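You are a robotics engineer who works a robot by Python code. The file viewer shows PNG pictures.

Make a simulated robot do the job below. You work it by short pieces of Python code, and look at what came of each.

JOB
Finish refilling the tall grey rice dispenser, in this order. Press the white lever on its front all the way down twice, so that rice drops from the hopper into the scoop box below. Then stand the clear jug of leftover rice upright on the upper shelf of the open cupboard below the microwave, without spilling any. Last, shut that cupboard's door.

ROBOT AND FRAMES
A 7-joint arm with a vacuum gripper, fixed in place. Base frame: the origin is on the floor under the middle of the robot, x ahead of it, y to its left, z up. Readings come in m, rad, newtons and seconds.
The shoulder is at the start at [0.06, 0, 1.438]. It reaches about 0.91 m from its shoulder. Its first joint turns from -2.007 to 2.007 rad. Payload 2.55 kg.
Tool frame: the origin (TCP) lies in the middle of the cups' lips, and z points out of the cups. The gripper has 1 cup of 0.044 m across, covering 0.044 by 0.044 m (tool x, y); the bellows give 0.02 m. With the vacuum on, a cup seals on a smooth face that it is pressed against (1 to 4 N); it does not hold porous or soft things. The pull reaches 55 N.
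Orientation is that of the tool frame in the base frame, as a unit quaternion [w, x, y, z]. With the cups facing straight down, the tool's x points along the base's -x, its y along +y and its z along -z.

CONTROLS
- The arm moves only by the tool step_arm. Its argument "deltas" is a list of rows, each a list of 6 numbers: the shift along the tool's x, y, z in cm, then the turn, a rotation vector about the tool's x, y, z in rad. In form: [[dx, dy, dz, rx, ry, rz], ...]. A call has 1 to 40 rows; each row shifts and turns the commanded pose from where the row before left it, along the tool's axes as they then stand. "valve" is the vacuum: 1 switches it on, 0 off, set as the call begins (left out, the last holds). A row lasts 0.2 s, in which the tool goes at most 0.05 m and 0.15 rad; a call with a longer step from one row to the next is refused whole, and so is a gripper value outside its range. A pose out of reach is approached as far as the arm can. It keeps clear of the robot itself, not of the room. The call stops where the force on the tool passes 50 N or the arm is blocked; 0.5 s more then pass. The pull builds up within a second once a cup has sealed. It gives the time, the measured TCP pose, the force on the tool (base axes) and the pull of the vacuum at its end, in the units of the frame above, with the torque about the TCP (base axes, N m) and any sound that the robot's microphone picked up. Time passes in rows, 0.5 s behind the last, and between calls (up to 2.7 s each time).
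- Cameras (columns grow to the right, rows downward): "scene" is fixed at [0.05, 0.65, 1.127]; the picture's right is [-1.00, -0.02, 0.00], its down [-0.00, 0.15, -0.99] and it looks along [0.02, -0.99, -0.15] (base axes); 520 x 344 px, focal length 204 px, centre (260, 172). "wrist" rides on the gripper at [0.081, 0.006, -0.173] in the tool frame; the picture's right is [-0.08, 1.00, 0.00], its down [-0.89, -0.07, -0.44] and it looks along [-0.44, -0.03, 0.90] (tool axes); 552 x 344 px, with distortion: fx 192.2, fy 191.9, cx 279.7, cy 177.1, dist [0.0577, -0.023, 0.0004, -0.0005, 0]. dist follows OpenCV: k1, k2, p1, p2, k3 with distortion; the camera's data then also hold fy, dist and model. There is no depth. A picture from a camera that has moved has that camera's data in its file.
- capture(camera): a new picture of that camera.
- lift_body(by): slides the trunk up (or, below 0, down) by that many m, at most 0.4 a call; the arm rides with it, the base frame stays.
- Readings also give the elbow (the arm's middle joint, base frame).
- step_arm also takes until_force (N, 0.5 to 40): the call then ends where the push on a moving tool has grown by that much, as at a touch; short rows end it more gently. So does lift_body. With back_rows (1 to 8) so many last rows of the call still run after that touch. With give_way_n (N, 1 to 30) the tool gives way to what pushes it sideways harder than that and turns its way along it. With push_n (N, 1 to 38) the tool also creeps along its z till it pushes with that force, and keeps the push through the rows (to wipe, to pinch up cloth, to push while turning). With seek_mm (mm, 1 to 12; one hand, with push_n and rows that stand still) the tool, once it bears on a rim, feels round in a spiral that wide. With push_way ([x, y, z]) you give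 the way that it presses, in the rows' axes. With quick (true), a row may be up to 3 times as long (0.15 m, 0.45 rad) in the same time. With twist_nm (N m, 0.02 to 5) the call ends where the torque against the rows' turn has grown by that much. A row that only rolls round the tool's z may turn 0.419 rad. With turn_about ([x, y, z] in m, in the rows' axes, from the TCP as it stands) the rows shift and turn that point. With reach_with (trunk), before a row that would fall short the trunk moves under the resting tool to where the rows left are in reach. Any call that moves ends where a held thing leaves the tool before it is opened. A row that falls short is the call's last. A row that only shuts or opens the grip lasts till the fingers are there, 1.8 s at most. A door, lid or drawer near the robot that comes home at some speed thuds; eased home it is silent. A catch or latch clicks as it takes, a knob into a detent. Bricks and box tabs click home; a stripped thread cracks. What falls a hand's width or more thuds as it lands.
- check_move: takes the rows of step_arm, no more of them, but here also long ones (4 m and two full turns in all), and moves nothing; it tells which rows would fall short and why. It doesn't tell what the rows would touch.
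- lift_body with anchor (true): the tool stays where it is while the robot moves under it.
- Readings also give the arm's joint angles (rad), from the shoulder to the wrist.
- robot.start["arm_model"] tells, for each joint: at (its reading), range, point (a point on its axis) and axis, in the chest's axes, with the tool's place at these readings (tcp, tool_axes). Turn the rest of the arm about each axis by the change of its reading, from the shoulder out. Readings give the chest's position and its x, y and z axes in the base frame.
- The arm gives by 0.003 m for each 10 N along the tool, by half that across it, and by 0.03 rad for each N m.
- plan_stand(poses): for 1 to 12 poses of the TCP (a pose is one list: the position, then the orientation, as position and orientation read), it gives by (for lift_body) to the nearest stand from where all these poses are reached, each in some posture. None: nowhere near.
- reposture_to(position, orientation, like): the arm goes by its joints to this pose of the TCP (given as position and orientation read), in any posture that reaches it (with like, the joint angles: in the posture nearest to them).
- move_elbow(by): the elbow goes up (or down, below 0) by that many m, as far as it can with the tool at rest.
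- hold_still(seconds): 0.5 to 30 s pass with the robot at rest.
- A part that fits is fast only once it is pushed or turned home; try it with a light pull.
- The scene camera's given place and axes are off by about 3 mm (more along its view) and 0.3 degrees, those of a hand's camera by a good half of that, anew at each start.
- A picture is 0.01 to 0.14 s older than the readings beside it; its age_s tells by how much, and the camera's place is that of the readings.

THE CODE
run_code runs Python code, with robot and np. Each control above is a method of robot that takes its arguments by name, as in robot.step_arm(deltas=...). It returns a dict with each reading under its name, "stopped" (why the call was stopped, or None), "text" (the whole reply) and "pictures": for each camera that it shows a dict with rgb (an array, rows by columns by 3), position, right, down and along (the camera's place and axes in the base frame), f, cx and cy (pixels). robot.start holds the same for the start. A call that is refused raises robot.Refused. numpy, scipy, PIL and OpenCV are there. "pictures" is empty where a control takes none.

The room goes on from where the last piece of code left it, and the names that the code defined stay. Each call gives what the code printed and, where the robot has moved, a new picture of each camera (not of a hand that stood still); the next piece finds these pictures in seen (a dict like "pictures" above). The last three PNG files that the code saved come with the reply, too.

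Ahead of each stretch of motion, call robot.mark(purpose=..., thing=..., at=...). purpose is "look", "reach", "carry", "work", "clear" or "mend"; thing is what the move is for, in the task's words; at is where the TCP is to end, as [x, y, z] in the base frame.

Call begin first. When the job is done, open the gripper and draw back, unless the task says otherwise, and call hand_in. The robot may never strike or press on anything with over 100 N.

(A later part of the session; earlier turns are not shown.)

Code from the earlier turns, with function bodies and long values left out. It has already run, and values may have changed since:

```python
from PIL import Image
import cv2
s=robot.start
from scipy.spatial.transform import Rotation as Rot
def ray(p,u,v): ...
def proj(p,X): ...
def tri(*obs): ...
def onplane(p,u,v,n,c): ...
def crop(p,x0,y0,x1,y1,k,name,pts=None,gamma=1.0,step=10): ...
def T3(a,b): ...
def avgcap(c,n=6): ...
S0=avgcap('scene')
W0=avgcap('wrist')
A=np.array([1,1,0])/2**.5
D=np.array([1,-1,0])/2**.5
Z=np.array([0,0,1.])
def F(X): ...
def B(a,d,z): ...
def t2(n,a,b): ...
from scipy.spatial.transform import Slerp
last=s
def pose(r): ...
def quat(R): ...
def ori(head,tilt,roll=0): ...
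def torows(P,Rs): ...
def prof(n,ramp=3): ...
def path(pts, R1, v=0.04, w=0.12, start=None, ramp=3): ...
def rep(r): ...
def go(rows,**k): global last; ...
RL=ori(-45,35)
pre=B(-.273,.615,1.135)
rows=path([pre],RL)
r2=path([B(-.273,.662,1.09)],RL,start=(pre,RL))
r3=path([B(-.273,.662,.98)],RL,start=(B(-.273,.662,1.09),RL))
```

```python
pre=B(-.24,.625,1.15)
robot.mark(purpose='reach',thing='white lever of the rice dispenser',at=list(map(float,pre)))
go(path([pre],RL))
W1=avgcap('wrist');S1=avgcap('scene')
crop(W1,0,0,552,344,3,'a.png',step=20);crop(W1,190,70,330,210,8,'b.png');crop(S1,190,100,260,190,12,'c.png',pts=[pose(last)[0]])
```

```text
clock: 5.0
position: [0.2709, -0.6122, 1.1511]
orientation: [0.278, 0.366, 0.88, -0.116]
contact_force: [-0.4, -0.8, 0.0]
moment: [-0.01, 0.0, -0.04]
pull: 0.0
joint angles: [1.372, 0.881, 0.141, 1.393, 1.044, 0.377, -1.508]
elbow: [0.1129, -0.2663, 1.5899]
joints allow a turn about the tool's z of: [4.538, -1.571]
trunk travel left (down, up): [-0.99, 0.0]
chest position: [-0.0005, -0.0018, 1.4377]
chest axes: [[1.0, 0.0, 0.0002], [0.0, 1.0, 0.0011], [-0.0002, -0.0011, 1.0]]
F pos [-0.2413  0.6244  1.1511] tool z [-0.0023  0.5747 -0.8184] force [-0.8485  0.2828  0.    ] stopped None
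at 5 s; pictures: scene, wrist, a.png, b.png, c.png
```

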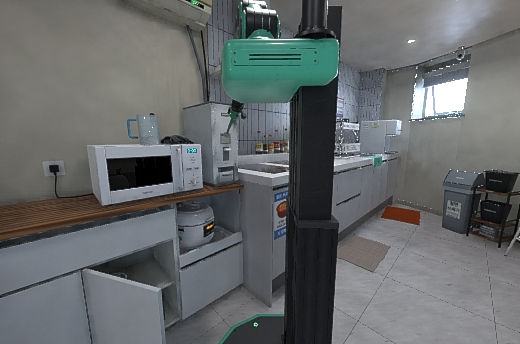

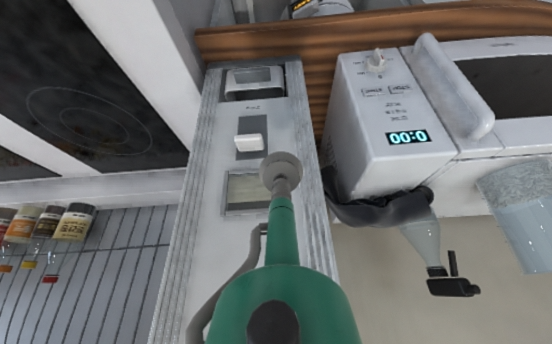

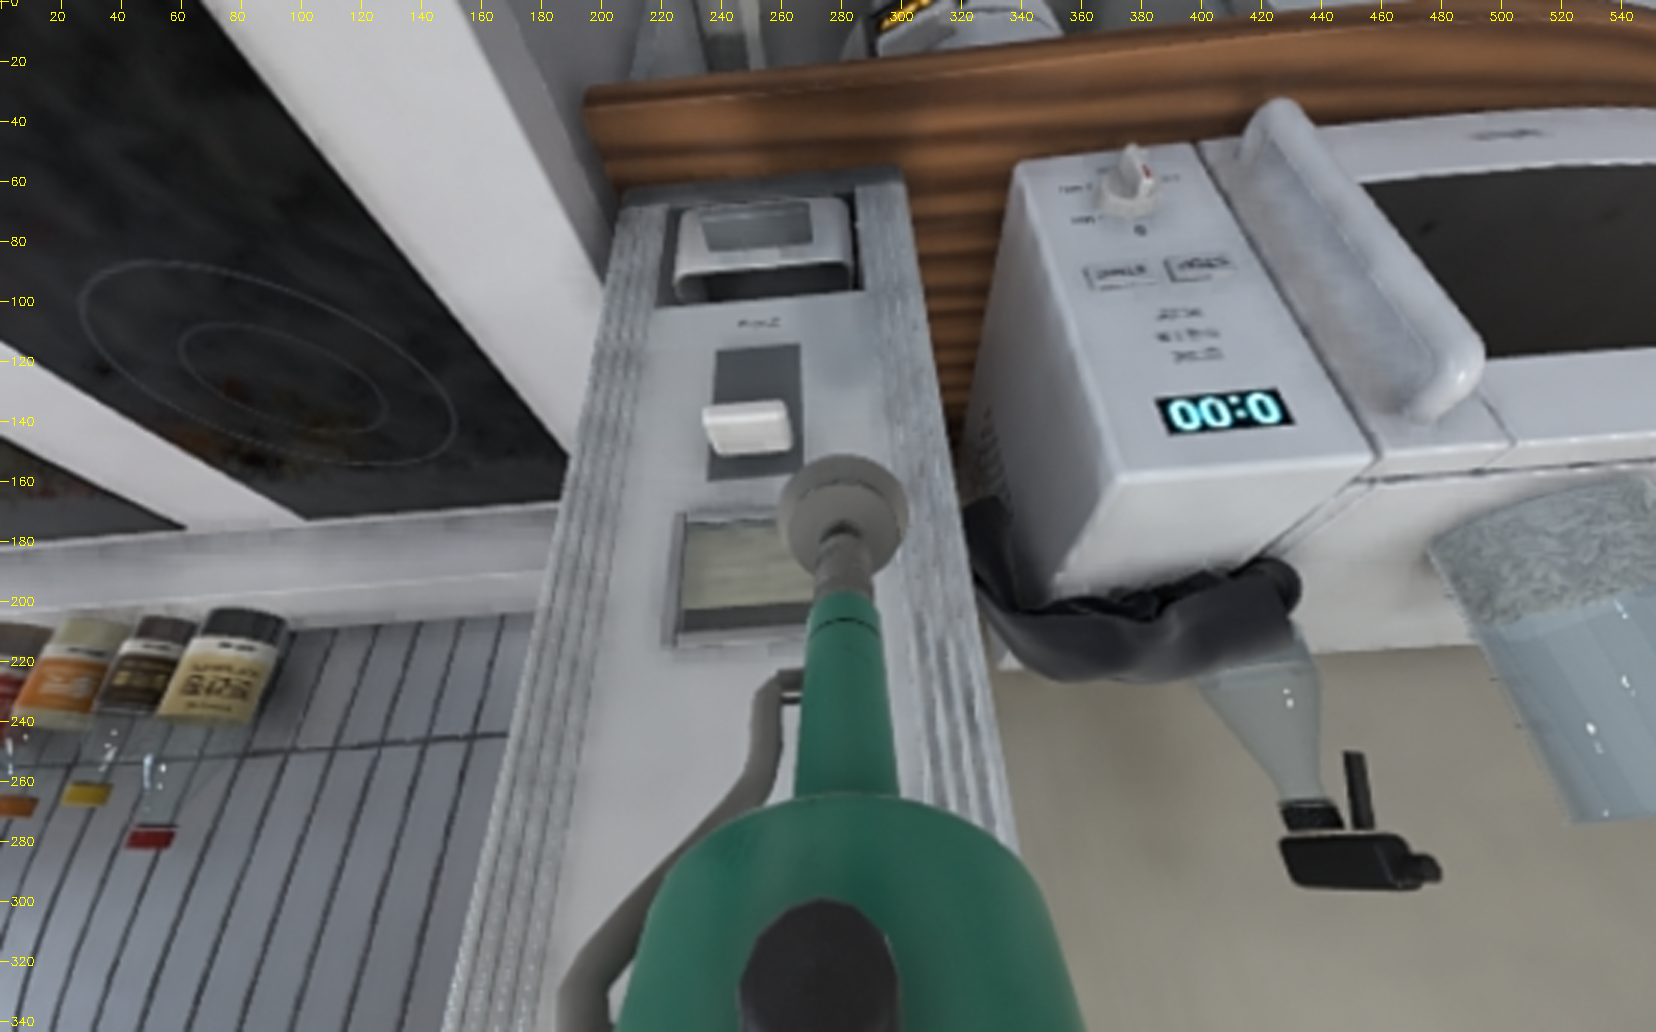

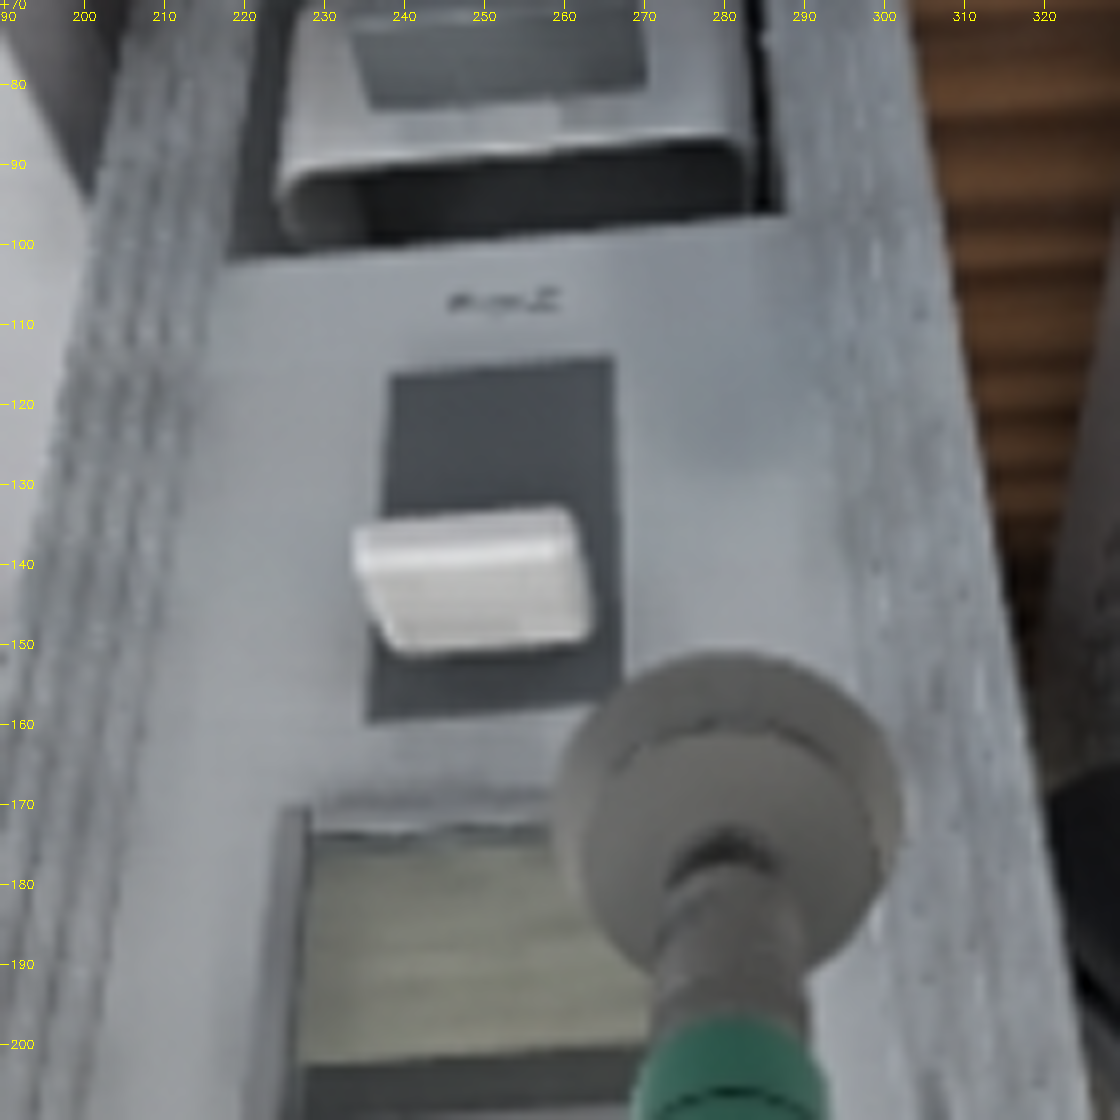

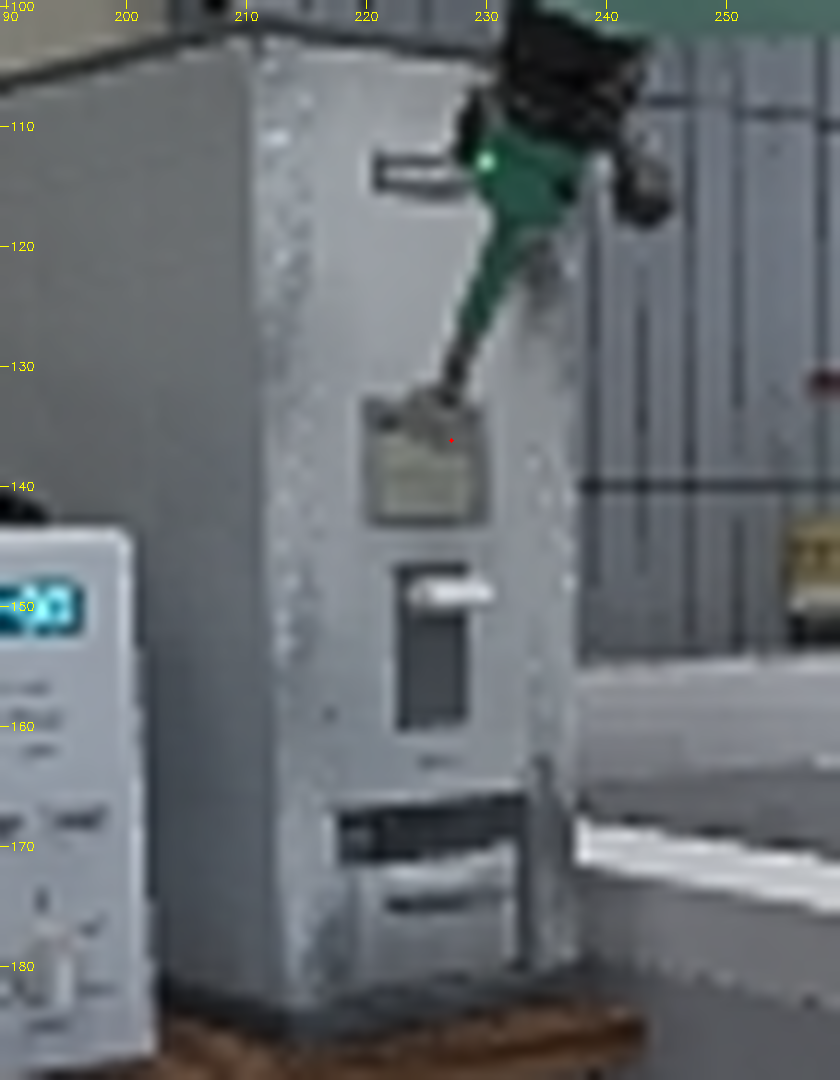

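```python
def tt(n,*o):
    X,e=tri(*o);print(n,F(X),e);return X
tt('slot bl',(W0,19.8,101),(W1,266.2,114),(S0,222.7,160.2))
tt('slot bl',(W0,19.8,101),(W1,266.2,114))
tt('open tl',(W0,53.5,109.5),(W1,288,96.2))
tt('open tr',(W0,2,75.5),(W1,217.5,102.5))
tt('display',(W0,82.3,165.3),(W1,408,136.5))
tt('display',(W0,82.3,165.3),(W1,408,136.5),(S0,191.3,150.1))
tt('counter',(W0,40,52),(W1,194.5,34))
tt('slot tr',(W1,235.2,160),(S0,228.4,146.4))
for d in (.685,.69):
    print(d,[F(onplane(W1,*uv,D,d)) for uv in [(266.2,114),(238.2,116.3),(235.2,160),(238.5,151.5),(263.5,149.3)]])
for z in (1.072,1.076,1.08): print(z,[F(onplane(W1,*uv,Z,z)) for uv in [(233.7,139.5),(261.5,137.3)]])
```

```text
slot bl [-0.2571  0.6972  0.9947] [array([-2.4,  0.1]), array([2.7, 0. ]), array([0.5, 0.5])]
slot bl [-0.2626  0.7042  0.9843] [array([-0.6,  0.4]), array([-0., -1.])]
open tl [-0.2215  0.7045  0.9432] [array([-0.6,  0.4]), array([-0.1, -1.1])]
open tr [-0.3533  0.7038  0.9442] [array([-0.8,  0.6]), array([-0.3, -1.4])]
display [-0.0489  0.7024  1.0612] [array([-0.3,  0.2]), array([ 0.1, -0.5])]
display [-0.0472  0.7009  1.0657] [array([-1.1,  0.9]), array([2.9, 1. ]), array([0.7, 0.8])]
counter [-0.3911  0.6545  0.8164] [array([ 0.2, -0.6]), array([0.6, 1. ])]
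slot tr [-0.3073  0.7007  1.0844] [array([2.2, 1.6]), array([0.5, 0.3])]
0.685 [array([-0.2604,  0.685 ,  1.0071]), array([-0.306 ,  0.685 ,  1.0073]), array([-0.3058,  0.685 ,  1.0921]), array([-0.3019,  0.685 ,  1.0777]), array([-0.2654,  0.685 ,  1.0771])]
0.69 [array([-0.261 ,  0.69  ,  1.0018]), array([-0.3076,  0.69  ,  1.0019]), array([-0.3074,  0.69  ,  1.0887]), array([-0.3034,  0.69  ,  1.0739]), array([-0.2661,  0.69  ,  1.0733])]
1.072 [array([-0.3036,  0.6648,  1.072 ]), array([-0.2653,  0.6646,  1.072 ])]
1.076 [array([-0.3021,  0.6601,  1.076 ]), array([-0.2646,  0.66  ,  1.076 ])]
1.08 [array([-0.3005,  0.6554,  1.08  ]), array([-0.2639,  0.6553,  1.08  ])]
at 5 s; pictures: none, as the robot has not moved
```

```python
def ring(r,rad=.022,z=0,n=24):
    p,R=pose(r);t=np.linspace(0,2*np.pi,n,endpoint=False);return p+R.apply(np.stack([rad*np.cos(t),rad*np.sin(t),0*t+z],1))
r1=last
crop(S0,135,50,180,95,20,'a.png',pts=ring(s),step=5)
crop(W1,245,140,320,210,14,'b.png',pts=ring(r1),step=5)
Sd=dict(S1);Sd['rgb']=np.clip(128+2.5*(S1['rgb'].astype(float)-S0['rgb']),0,255).astype(np.uint8)
crop(Sd,205,105,250,150,20,'c.png',pts=np.r_[ring(r1),[pose(r1)[0]-pose(r1)[1].apply([0,0,k]) for k in(.03,.06,.09,.12)]],step=5)
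print({k:v for k,v in W1.items() if k!='rgb'})
```

```text
{'position': array([ 0.1594, -0.492 ,  1.247 ]), 'right': array([0.751 , 0.6585, 0.0473]), 'down': array([ 0.284 , -0.3869,  0.8774]), 'along': array([ 0.596 , -0.6455, -0.4776]), 'f': 192.2, 'cx': 279.7, 'cy': 177.1, 'fy': 191.9, 'dist': array([ 0.0577, -0.023 ,  0.0004, -0.0005,  0.    ]), 'model': 'radial', 'age_s': 0.021}
at 5 s; pictures: a.png, b.png, c.png
```

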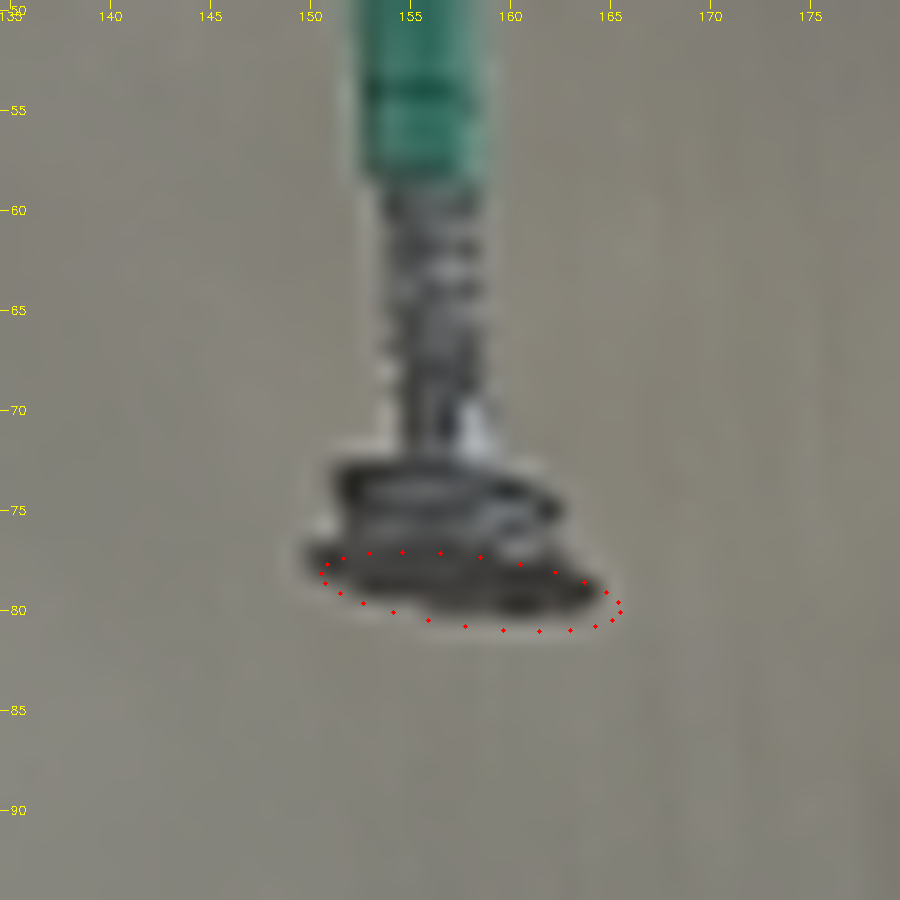

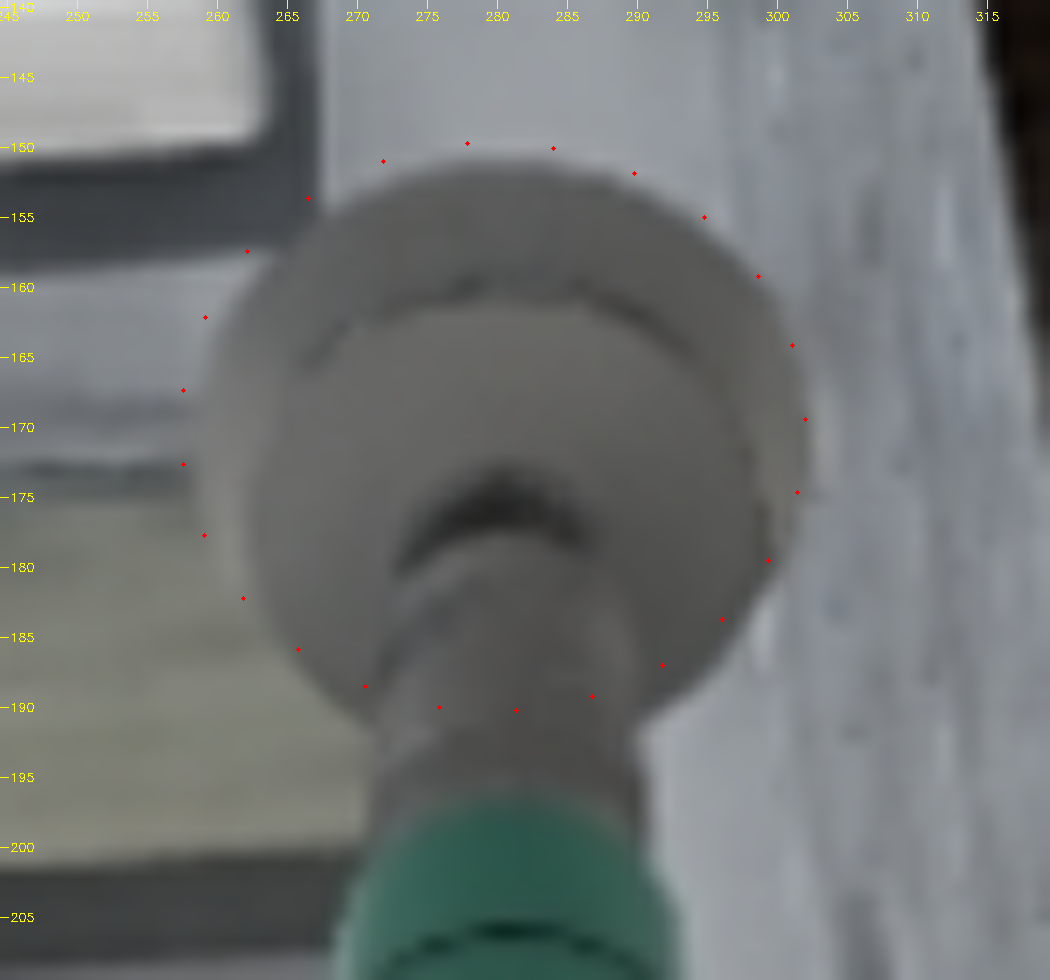

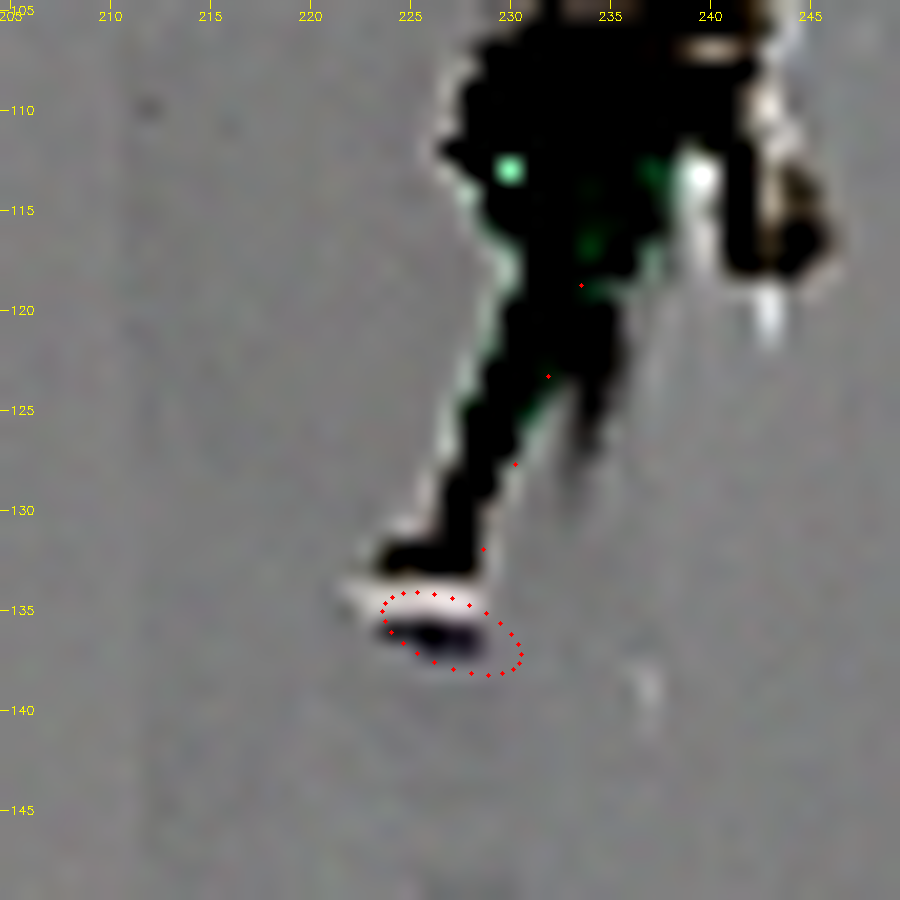

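```python
from scipy.optimize import least_squares
def corr(p,x):
    q=dict(p);M=np.stack([p['right'],p['down'],p['along']],1)
    k=x[6:12] if p.get('dist') is not None else x[0:6]
    M2=M@Rot.from_rotvec(k[:3]).as_matrix()
    q['right'],q['down'],q['along']=M2.T;q['position']=np.array(p['position'])+M@k[3:];return q
known=[(S0,pose(s)[0],proj(S0,pose(s)[0])[0]+[-.9,-.7]),(S0,pose(r1)[0],proj(S0,pose(r1)[0])[0]+[-1.45,-.8]),(W1,pose(r1)[0],proj(W1,pose(r1)[0])[0]+[.4,.6])]
feats={'slot bl':[(W0,19.8,101),(W1,266.2,114),(S0,222.6,160.3)],
'open tl':[(W0,53.5,109.5),(W1,288,96.2),(S0,217.5,167)],
'open tr':[(W0,2,75.5),(W1,217.5,102.5),(S0,233.5,165.7)],
'display':[(W0,82.3,165.3),(W1,408,136.5),(S0,191.3,150.1)],
'counter':[(W0,40,52),(W1,194.5,34),(S0,243,184.7)],
'slot tr':[(W1,235.2,160),(S0,228.4,146.4)],
'slot br':[(W1,238.2,116.3),(S0,228.5,160)],
'mw tr':[(W0,42,155.7),(W1,371,158),(S0,200.3,143.5)],
'mw br':[(W0,126,128.6),(W1,338,53.5),(S0,202.6,187.2)],
'handle top':[(S0,135.5,119.5),(W0,123,294.5)],
'led':[(S0,255.3,324),(W0,247,32.7)],
'door':[(S0,159,289.3),(W0,287.2,108.5)],
'lever fr':[(W1,233.7,137.5),(S0,230.6,148.9)],
}
def BA():
    names=list(feats);X0=np.concatenate([tri(*feats[n])[0] for n in names])
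    sig=np.r_[[.005]*3,.003,.003,.006,[.003]*3,[.002]*3]
    def res(v):
        x=v[:12];r=[x/sig]
        for p,X,uv in known: r.append((proj(corr(p,x),X)[0]-uv)/.35)
        for i,n in enumerate(names):
            for p,u,w in feats[n]: r.append((proj(corr(p,x),v[12+3*i:15+3*i])[0]-[u,w])/.5)
        return np.concatenate(r)
    o=least_squares(res,np.r_[np.zeros(12),X0],loss='soft_l1');x=o.x[:12];print(x)
    for i,n in enumerate(names):
        X=o.x[12+3*i:15+3*i];print(n,F(X),[np.round(proj(corr(p,x),X)[0]-[u,w],1).tolist() for p,u,w in feats[n]])
    return x
cal=BA();C=lambda p:corr(p,cal)
for d in (.695,.70,.705):
    print(d,[F(onplane(C(W1),*uv,D,d)) for uv in [(266.2,114),(238.2,116.3),(235.2,160),(238.5,151.5),(263.5,149.3)]])
for z in (1.064,1.068,1.072): print(z,[F(onplane(C(W1),*uv,Z,z)) for uv in [(233.7,139.5),(261.5,137.3)]])
```

```text
[-0.0033  0.0057 -0.0013  0.001   0.001  -0.0052  0.0005 -0.0014  0.0012
 -0.0001 -0.0004 -0.0036]
slot bl [-0.2625  0.6987  0.9898] [[-0.1, 0.1], [0.1, -0.1], [0.0, 0.2]]
open tl [-0.2218  0.6993  0.949 ] [[-0.2, 0.2], [0.0, -0.2], [-0.1, 0.2]]
open tr [-0.3526  0.6994  0.9494] [[-0.1, 0.8], [-0.1, -0.3], [0.2, -0.3]]
display [-0.0506  0.6984  1.0647] [[0.2, -0.2], [0.0, 0.3], [0.3, 0.1]]
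counter [-0.3911  0.6485  0.8199] [[1.4, -1.1], [-0.1, 0.4], [-0.1, -0.6]]
slot tr [-0.3119  0.6997  1.0807] [[-0.0, -0.0], [-0.0, -0.0]]
slot br [-0.3119  0.6995  0.9892] [[0.0, 0.0], [0.2, 0.1]]
mw tr [-0.1093  0.704   1.0929] [[-0.4, 0.2], [0.1, -0.2], [-0.1, 1.6]]
mw br [-0.1101  0.7013  0.8339] [[0.0, -0.3], [0.0, 0.1], [-0.3, 0.1]]
handle top [0.2    0.7952 1.2275] [[-0.2, -0.1], [-0.1, -0.1]]
led [-0.0849  0.1987  0.2488] [[-0.4, 0.1], [-0.1, -0.3]]
door [0.2874 0.319  0.5755] [[0.5, 0.0], [0.3, 0.6]]
lever fr [-0.3058  0.6664  1.0652] [[0.0, 0.0], [0.1, 0.0]]
0.695 [array([-0.2622,  0.695 ,  0.9939]), array([-0.3106,  0.695 ,  0.9939]), array([-0.3104,  0.695 ,  1.084 ]), array([-0.3063,  0.695 ,  1.0686]), array([-0.2676,  0.695 ,  1.0681])]
0.7 [array([-0.2628,  0.7   ,  0.9886]), array([-0.3122,  0.7   ,  0.9886]), array([-0.312 ,  0.7   ,  1.0805]), array([-0.3078,  0.7   ,  1.0649]), array([-0.2682,  0.7   ,  1.0643])]
0.705 [array([-0.2634,  0.705 ,  0.9832]), array([-0.3138,  0.705 ,  0.9832]), array([-0.3136,  0.705 ,  1.0771]), array([-0.3092,  0.705 ,  1.0611]), array([-0.2689,  0.705 ,  1.0606])]
1.064 [array([-0.3075,  0.672 ,  1.064 ]), array([-0.2671,  0.6719,  1.064 ])]
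1.068 [array([-0.3059,  0.6673,  1.068 ]), array([-0.2664,  0.6673,  1.068 ])]
1.072 [array([-0.3043,  0.6626,  1.072 ]), array([-0.2657,  0.6626,  1.072 ])]
at 5 s; pictures: none, as the robot has not moved
```

```python
top=B(-.287,.673,1.085)
robot.mark(purpose='reach',thing='white lever of the rice dispenser',at=list(map(float,top)))
go(path([B(-.285,.668,1.115),top],RL,v=.025))
robot.mark(purpose='work',thing='press the white lever all the way down, first time',at=list(map(float,B(-.287,.673,.99))))
go(path([B(-.287,.673,.975)],RL,v=.005,ramp=0),until_force=15)
W2=avgcap('wrist',3);S2=avgcap('scene',3)
crop(W2,200,60,360,230,7,'b.png');crop(S2,200,125,260,190,14,'c.png')
```

```text
clock: 6.9
position: [0.273, -0.681, 1.0848]
orientation: [0.278, 0.366, 0.88, -0.116]
contact_force: [-0.4, -0.2, -0.7]
moment: [0.04, -0.02, 0.05]
pull: 0.0
joint angles: [1.393, 1.3, 0.005, 0.97, 0.801, 0.475, -1.26]
elbow: [0.1154, -0.3083, 1.4866]
joints allow a turn about the tool's z of: [4.189, -1.745]
trunk travel left (down, up): [-0.99, 0.0]
chest position: [-0.0005, -0.0023, 1.4377]
chest axes: [[1.0, 0.0, 0.0002], [0.0, 1.0, 0.0015], [-0.0002, -0.0015, 1.0]]
F pos [-0.2885  0.6746  1.0848] tool z [-0.0023  0.5747 -0.8184] force [-0.4243 -0.1414 -0.7   ] stopped None
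clock: 11.5
position: [0.2747, -0.6862, 1.0096]
orientation: [0.283, 0.362, 0.88, -0.12]
contact_force: [0.8, -2.4, 5.7]
moment: [0.16, -0.06, -0.06]
pull: 0.0
joint angles: [1.393, 1.571, -0.023, 0.716, 0.806, 0.475, -1.265]
elbow: [0.1138, -0.3111, 1.4062]
joints allow a turn about the tool's z of: [4.189, -1.92]
trunk travel left (down, up): [-0.99, 0.0]
chest position: [-0.0018, -0.0013, 1.4381]
chest axes: [[1.0, -0.0006, 0.0008], [0.0006, 1.0, 0.0011], [-0.0008, -0.0011, 1.0]]
heard: thud
stopped in row 20: the force on the tool changed by as much as was asked; the commanded pose now lies on the row's line, as far along as the tool got
F pos [-0.291   0.6795  1.0096] tool z [-0.0035  0.585  -0.811 ] force [-1.1314  2.2627  5.7   ] stopped stopped in row 20: the force on the tool changed by as much as was asked; the commanded pose now lies on the row's line, as far along as the tool got
at 12 s; pictures: scene, wrist, b.png, c.png
```

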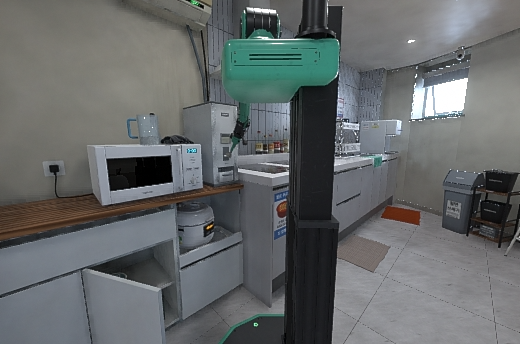

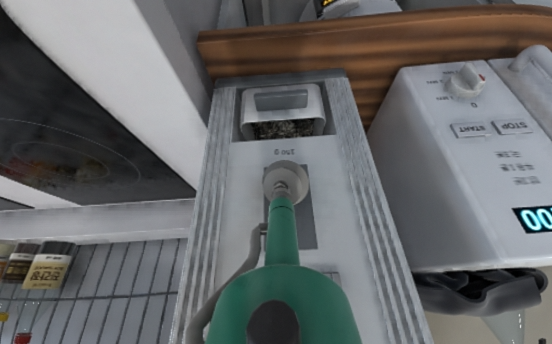

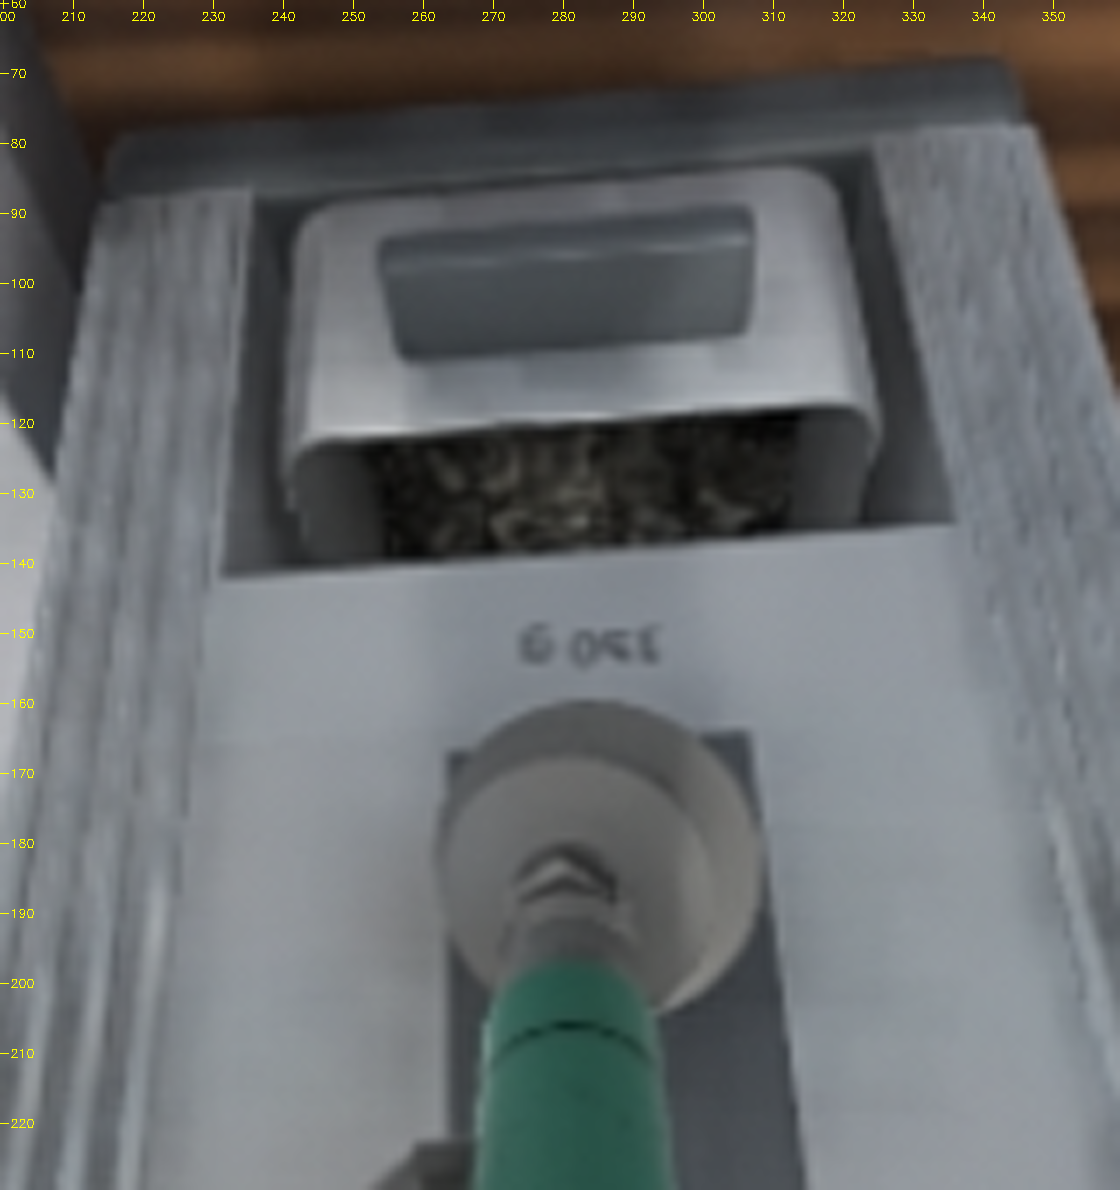

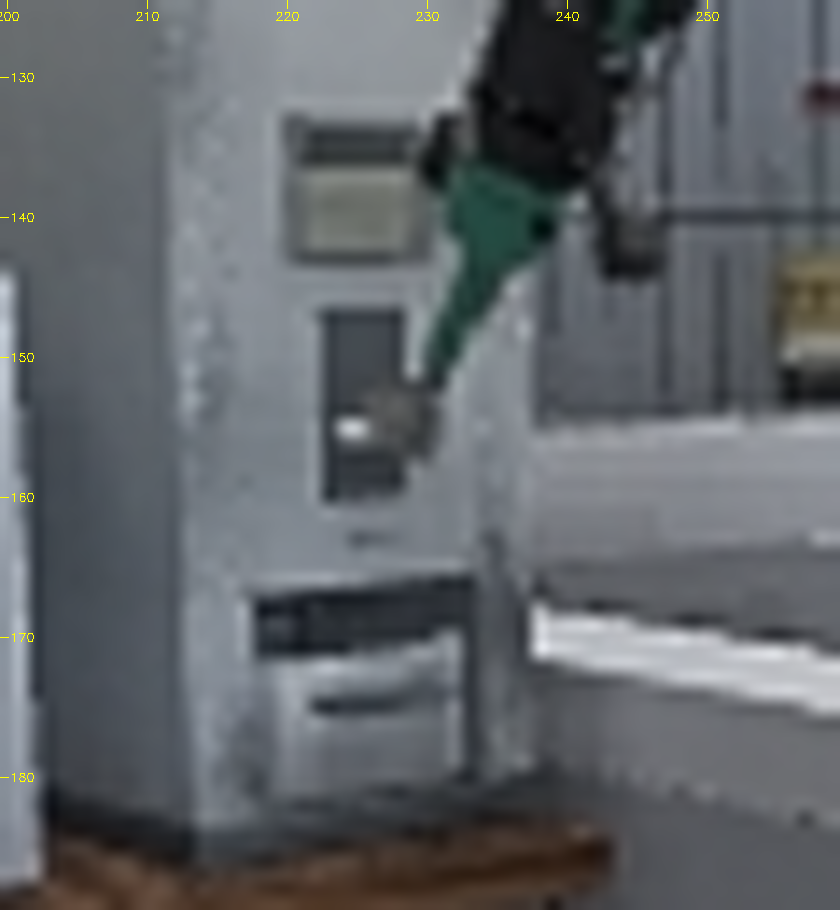

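```python
top=B(-.287,.673,1.082)
robot.mark(purpose='work',thing='let the white lever come back up',at=list(map(float,top)))
go(path([top],RL,v=.02,ramp=1))
S3=avgcap('scene',2);W3=avgcap('wrist',2)
crop(S3,200,125,260,190,14,'a.png');crop(W3,200,60,360,230,7,'b.png')
col=lambda S:S['rgb'][146:161,224:226].mean((1,2)).round()
print(col(S0),col(S2),col(S3),sep='\n')
```

```text
clock: 14.1
position: [0.275, -0.6763, 1.077]
orientation: [0.275, 0.362, 0.883, -0.115]
contact_force: [0.2, 0.5, 0.6]
moment: [0.04, 0.01, 0.03]
pull: 0.0
joint angles: [1.388, 1.304, 0.037, 0.939, 0.789, 0.471, -1.251]
elbow: [0.1157, -0.3075, 1.4804]
joints allow a turn about the tool's z of: [4.189, -1.92]
trunk travel left (down, up): [-0.99, 0.0]
chest position: [-0.0, -0.001, 1.438]
chest axes: [[1.0, 0.0005, 0.0002], [-0.0005, 1.0, 0.0014], [-0.0002, -0.0014, 1.0]]
F pos [-0.2838  0.6727  1.077 ] tool z [ 0.0001  0.5692 -0.8222] force [ 0.495  -0.2121  0.6   ] stopped None
[124.  62. 122. 145. 102.  62.  60.  66.  68.  69.  71.  73.  74.  71.
  88.]
[133.  69.  73.  74.  74.  71.  68.  69.  69. 182. 108.  57.  58.  60.
  77.]
[ 82.  66.  92. 131. 104.  61.  59.  65.  67.  68.  70.  72.  72.  69.
  85.]
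at 14 s; pictures: scene, wrist, a.png, b.png
```

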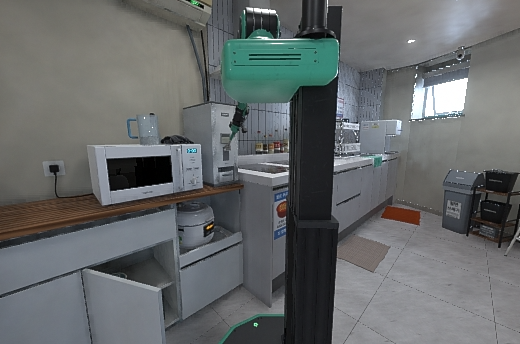

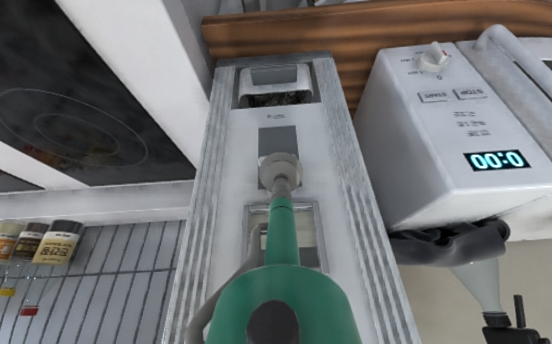

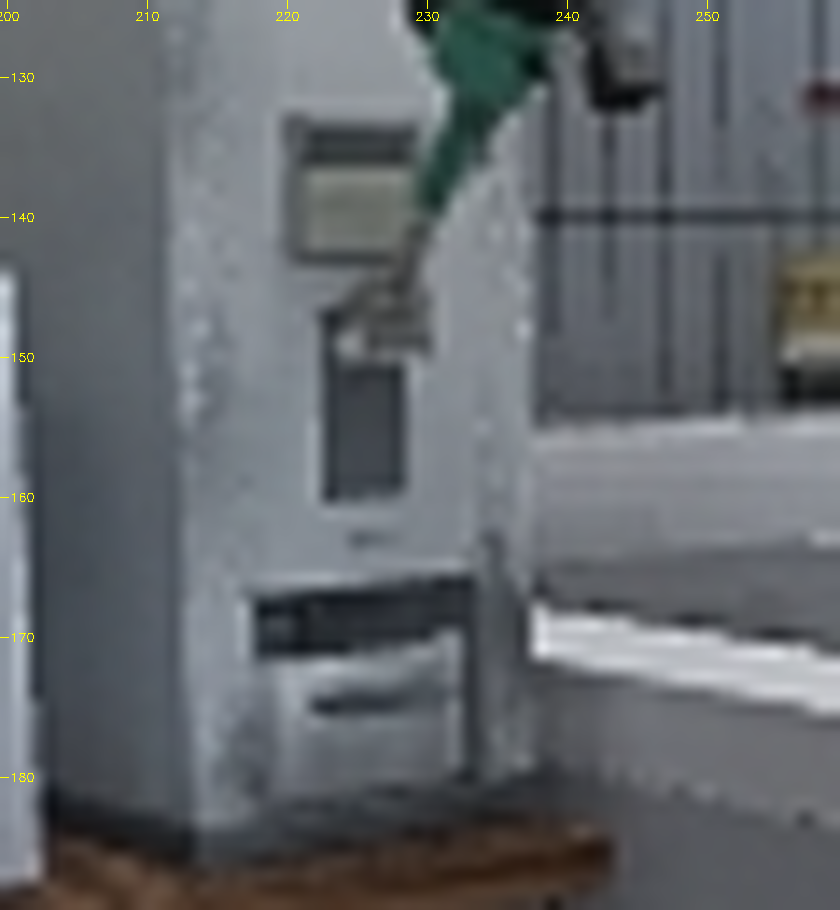

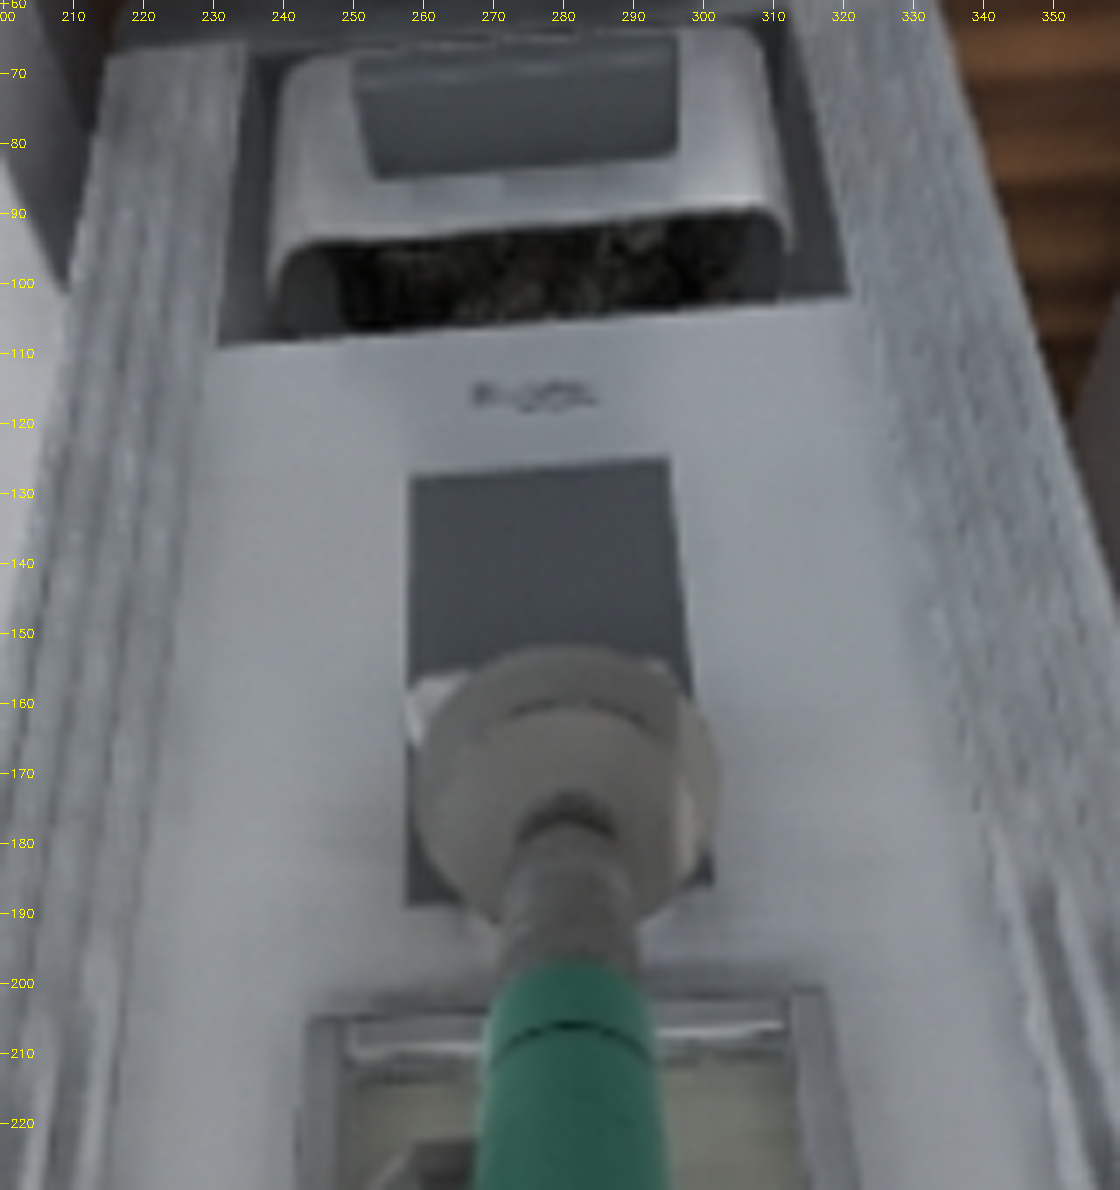

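```python
robot.mark(purpose='work',thing='press the white lever all the way down, second time',at=list(map(float,B(-.286,.673,.99))))
go(path([B(-.286,.673,.972)],RL,v=.005,ramp=0),until_force=17)
W4=avgcap('wrist',3);S4=avgcap('scene',3)
crop(W4,200,60,360,230,7,'b.png');crop(S4,200,125,260,190,14,'c.png');print(col(S4))
for S in (S0,S2,S4): print(S['rgb'][132:144,222:226].mean((1,2)).round())
```

```text
clock: 18.7
position: [0.2786, -0.6824, 1.0042]
orientation: [0.277, 0.36, 0.882, -0.126]
contact_force: [2.7, 4.4, 6.7]
moment: [-0.12, 0.23, 0.0]
pull: 0.0
joint angles: [1.377, 1.566, 0.003, 0.7, 0.787, 0.454, -1.25]
elbow: [0.1199, -0.3094, 1.4029]
joints allow a turn about the tool's z of: [4.189, -1.92]
trunk travel left (down, up): [-0.99, 0.0]
chest position: [-0.0001, 0.0004, 1.4381]
chest axes: [[1.0, -0.0003, 0.0], [0.0003, 1.0, 0.0], [0.0, 0.0, 1.0]]
heard: thud
stopped in row 20: the force on the tool changed by as much as was asked; the commanded pose now lies on the row's line, as far along as the tool got
F pos [-0.2855  0.6795  1.0042] tool z [-0.0168  0.5795 -0.8148] force [ 5.0205 -1.2021  6.7   ] stopped stopped in row 20: the force on the tool changed by as much as was asked; the commanded pose now lies on the row's line, as far along as the tool got
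[134.  71.  74.  73.  74.  74.  70.  71.  80.  81.  87.  72.  59.  59.
  77.]
[158. 128.  65.  60. 125. 122. 121. 110. 116. 118. 120.  77.]
[154. 125.  63.  61.  59. 125. 117. 105. 110. 114. 116.  74.]
[155. 125.  64.  62.  60. 125. 117. 105. 110. 115. 115.  74.]
at 20 s; pictures: scene, wrist, b.png, c.png
```

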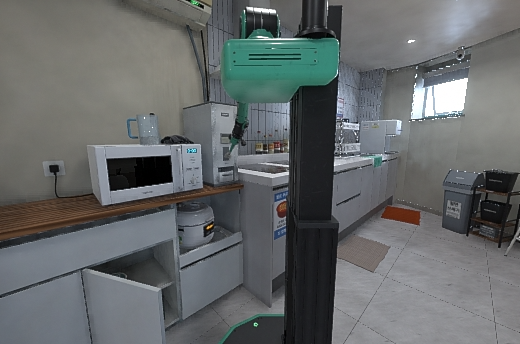

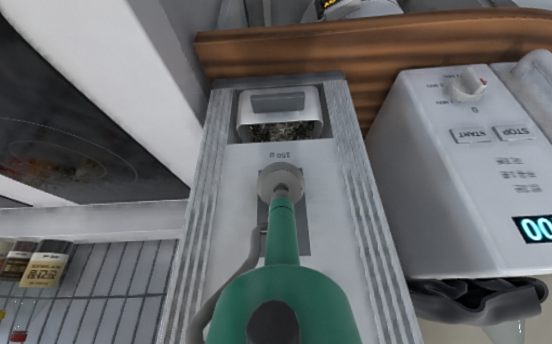

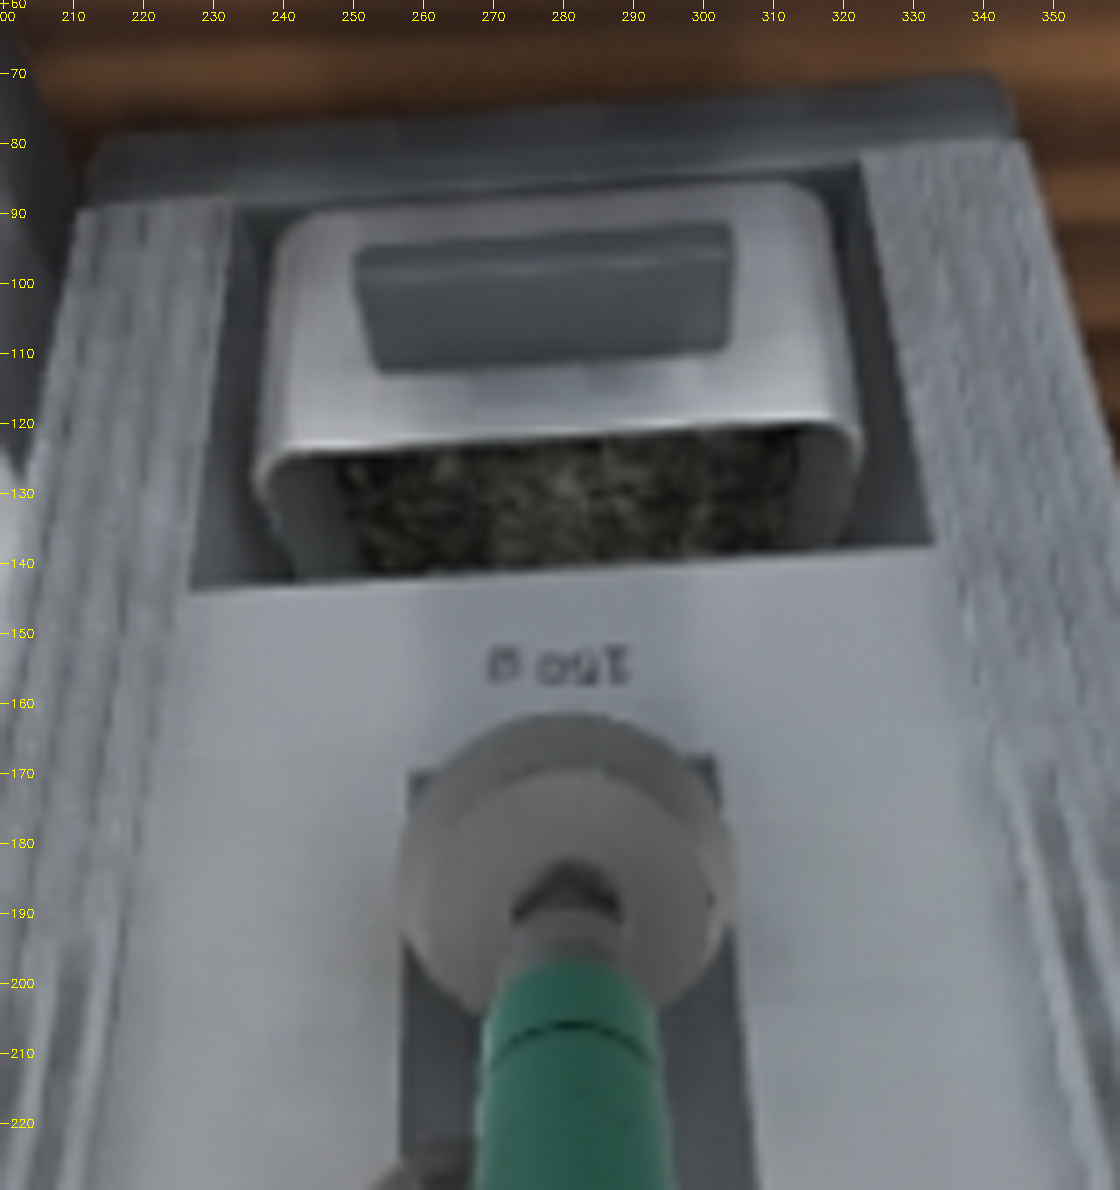

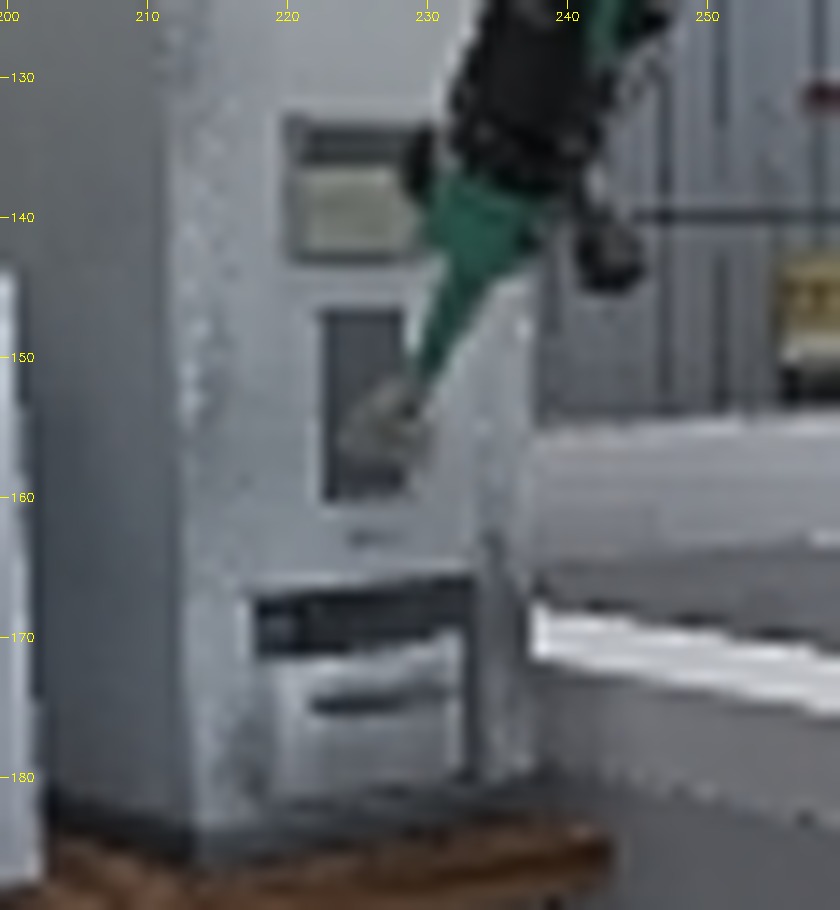

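```python
# silhouette points of the jug's sides
sil=[(W0,[(126,223),(110,238.5),(101,247.5),(160,240.5),(151.5,252),(138,267),(128,286),(119,300)]),
     (W1,[(477,186),(490,207),(505,237),(523,272)]),
     (S0,[(135.8,115),(137.3,125),(139.3,142),(157.2,116),(158,128),(158.7,142)])]
def resj(v):
    a,d,r0,k=v;c=B(a,d,0);r=[]
    for p,uvs in sil:
        for uv in uvs:
            o,e=ray(C(p),*uv);t=np.linspace(.2,1.6,5000);X=o+t[:,None]*e
            r.append((np.linalg.norm((X-c)[:,:2],axis=1)-(r0+k*(X[:,2]-1.1))).min())
    return np.array(r)*1000
o=least_squares(resj,[.145,.79,.048,.03],diff_step=1e-3);print(o.x,o.fun.round(1));jg=o.x
def jugpts(a,d,z0,h=.155,r0=jg[2],k=jg[3]):
    t=np.linspace(0,2*np.pi,32,endpoint=False)
    return np.array([B(a+(r0+k*q)*np.cos(x),d+(r0+k*q)*np.sin(x),z0+q) for q in(0,h) for x in t])
J=jugpts(jg[0],jg[1],1.097)
crop(C(W0),40,200,180,330,8,'a.png',pts=J);crop(C(W1),440,140,552,290,7,'b.png',pts=J)
im=np.hstack([cv2.resize((255*(W['rgb'][105:150,225:340]/255.)**.55).astype(np.uint8),None,fx=7,fy=7,interpolation=cv2.INTER_CUBIC) for W in (W2,W4)]);Image.fromarray(im).save('c.png')
tt('handle outer top',(C(S0),128,120),(C(W0),135.5,300));tt('handle outer bot',(C(S0),130,136),(C(W0),157.3,266.5));tt('handle root bot',(C(S0),137.4,137),(C(W0),147.5,258.5))
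```

```text
[0.1475 0.78   0.0458 0.0247] [ 3.4  0.6 -1.1  0.2 -0.2 -5.2  1.4  2.9  0.4 -1.3  0.2  0.1  1.3 -0.1
 -0.1 -1.6 -0.5 -0.3]
handle outer top [0.2299 0.8066 1.2231] [array([0.1, 0.1]), array([0.2, 0.3])]
handle outer bot [0.2289 0.7983 1.1424] [array([0.3, 0.1]), array([0.3, 0.5])]
handle root bot [0.197  0.7931 1.1377] [array([0.3, 0.1]), array([0.3, 0.4])]
at 20 s; pictures: a.png, b.png, c.png
```

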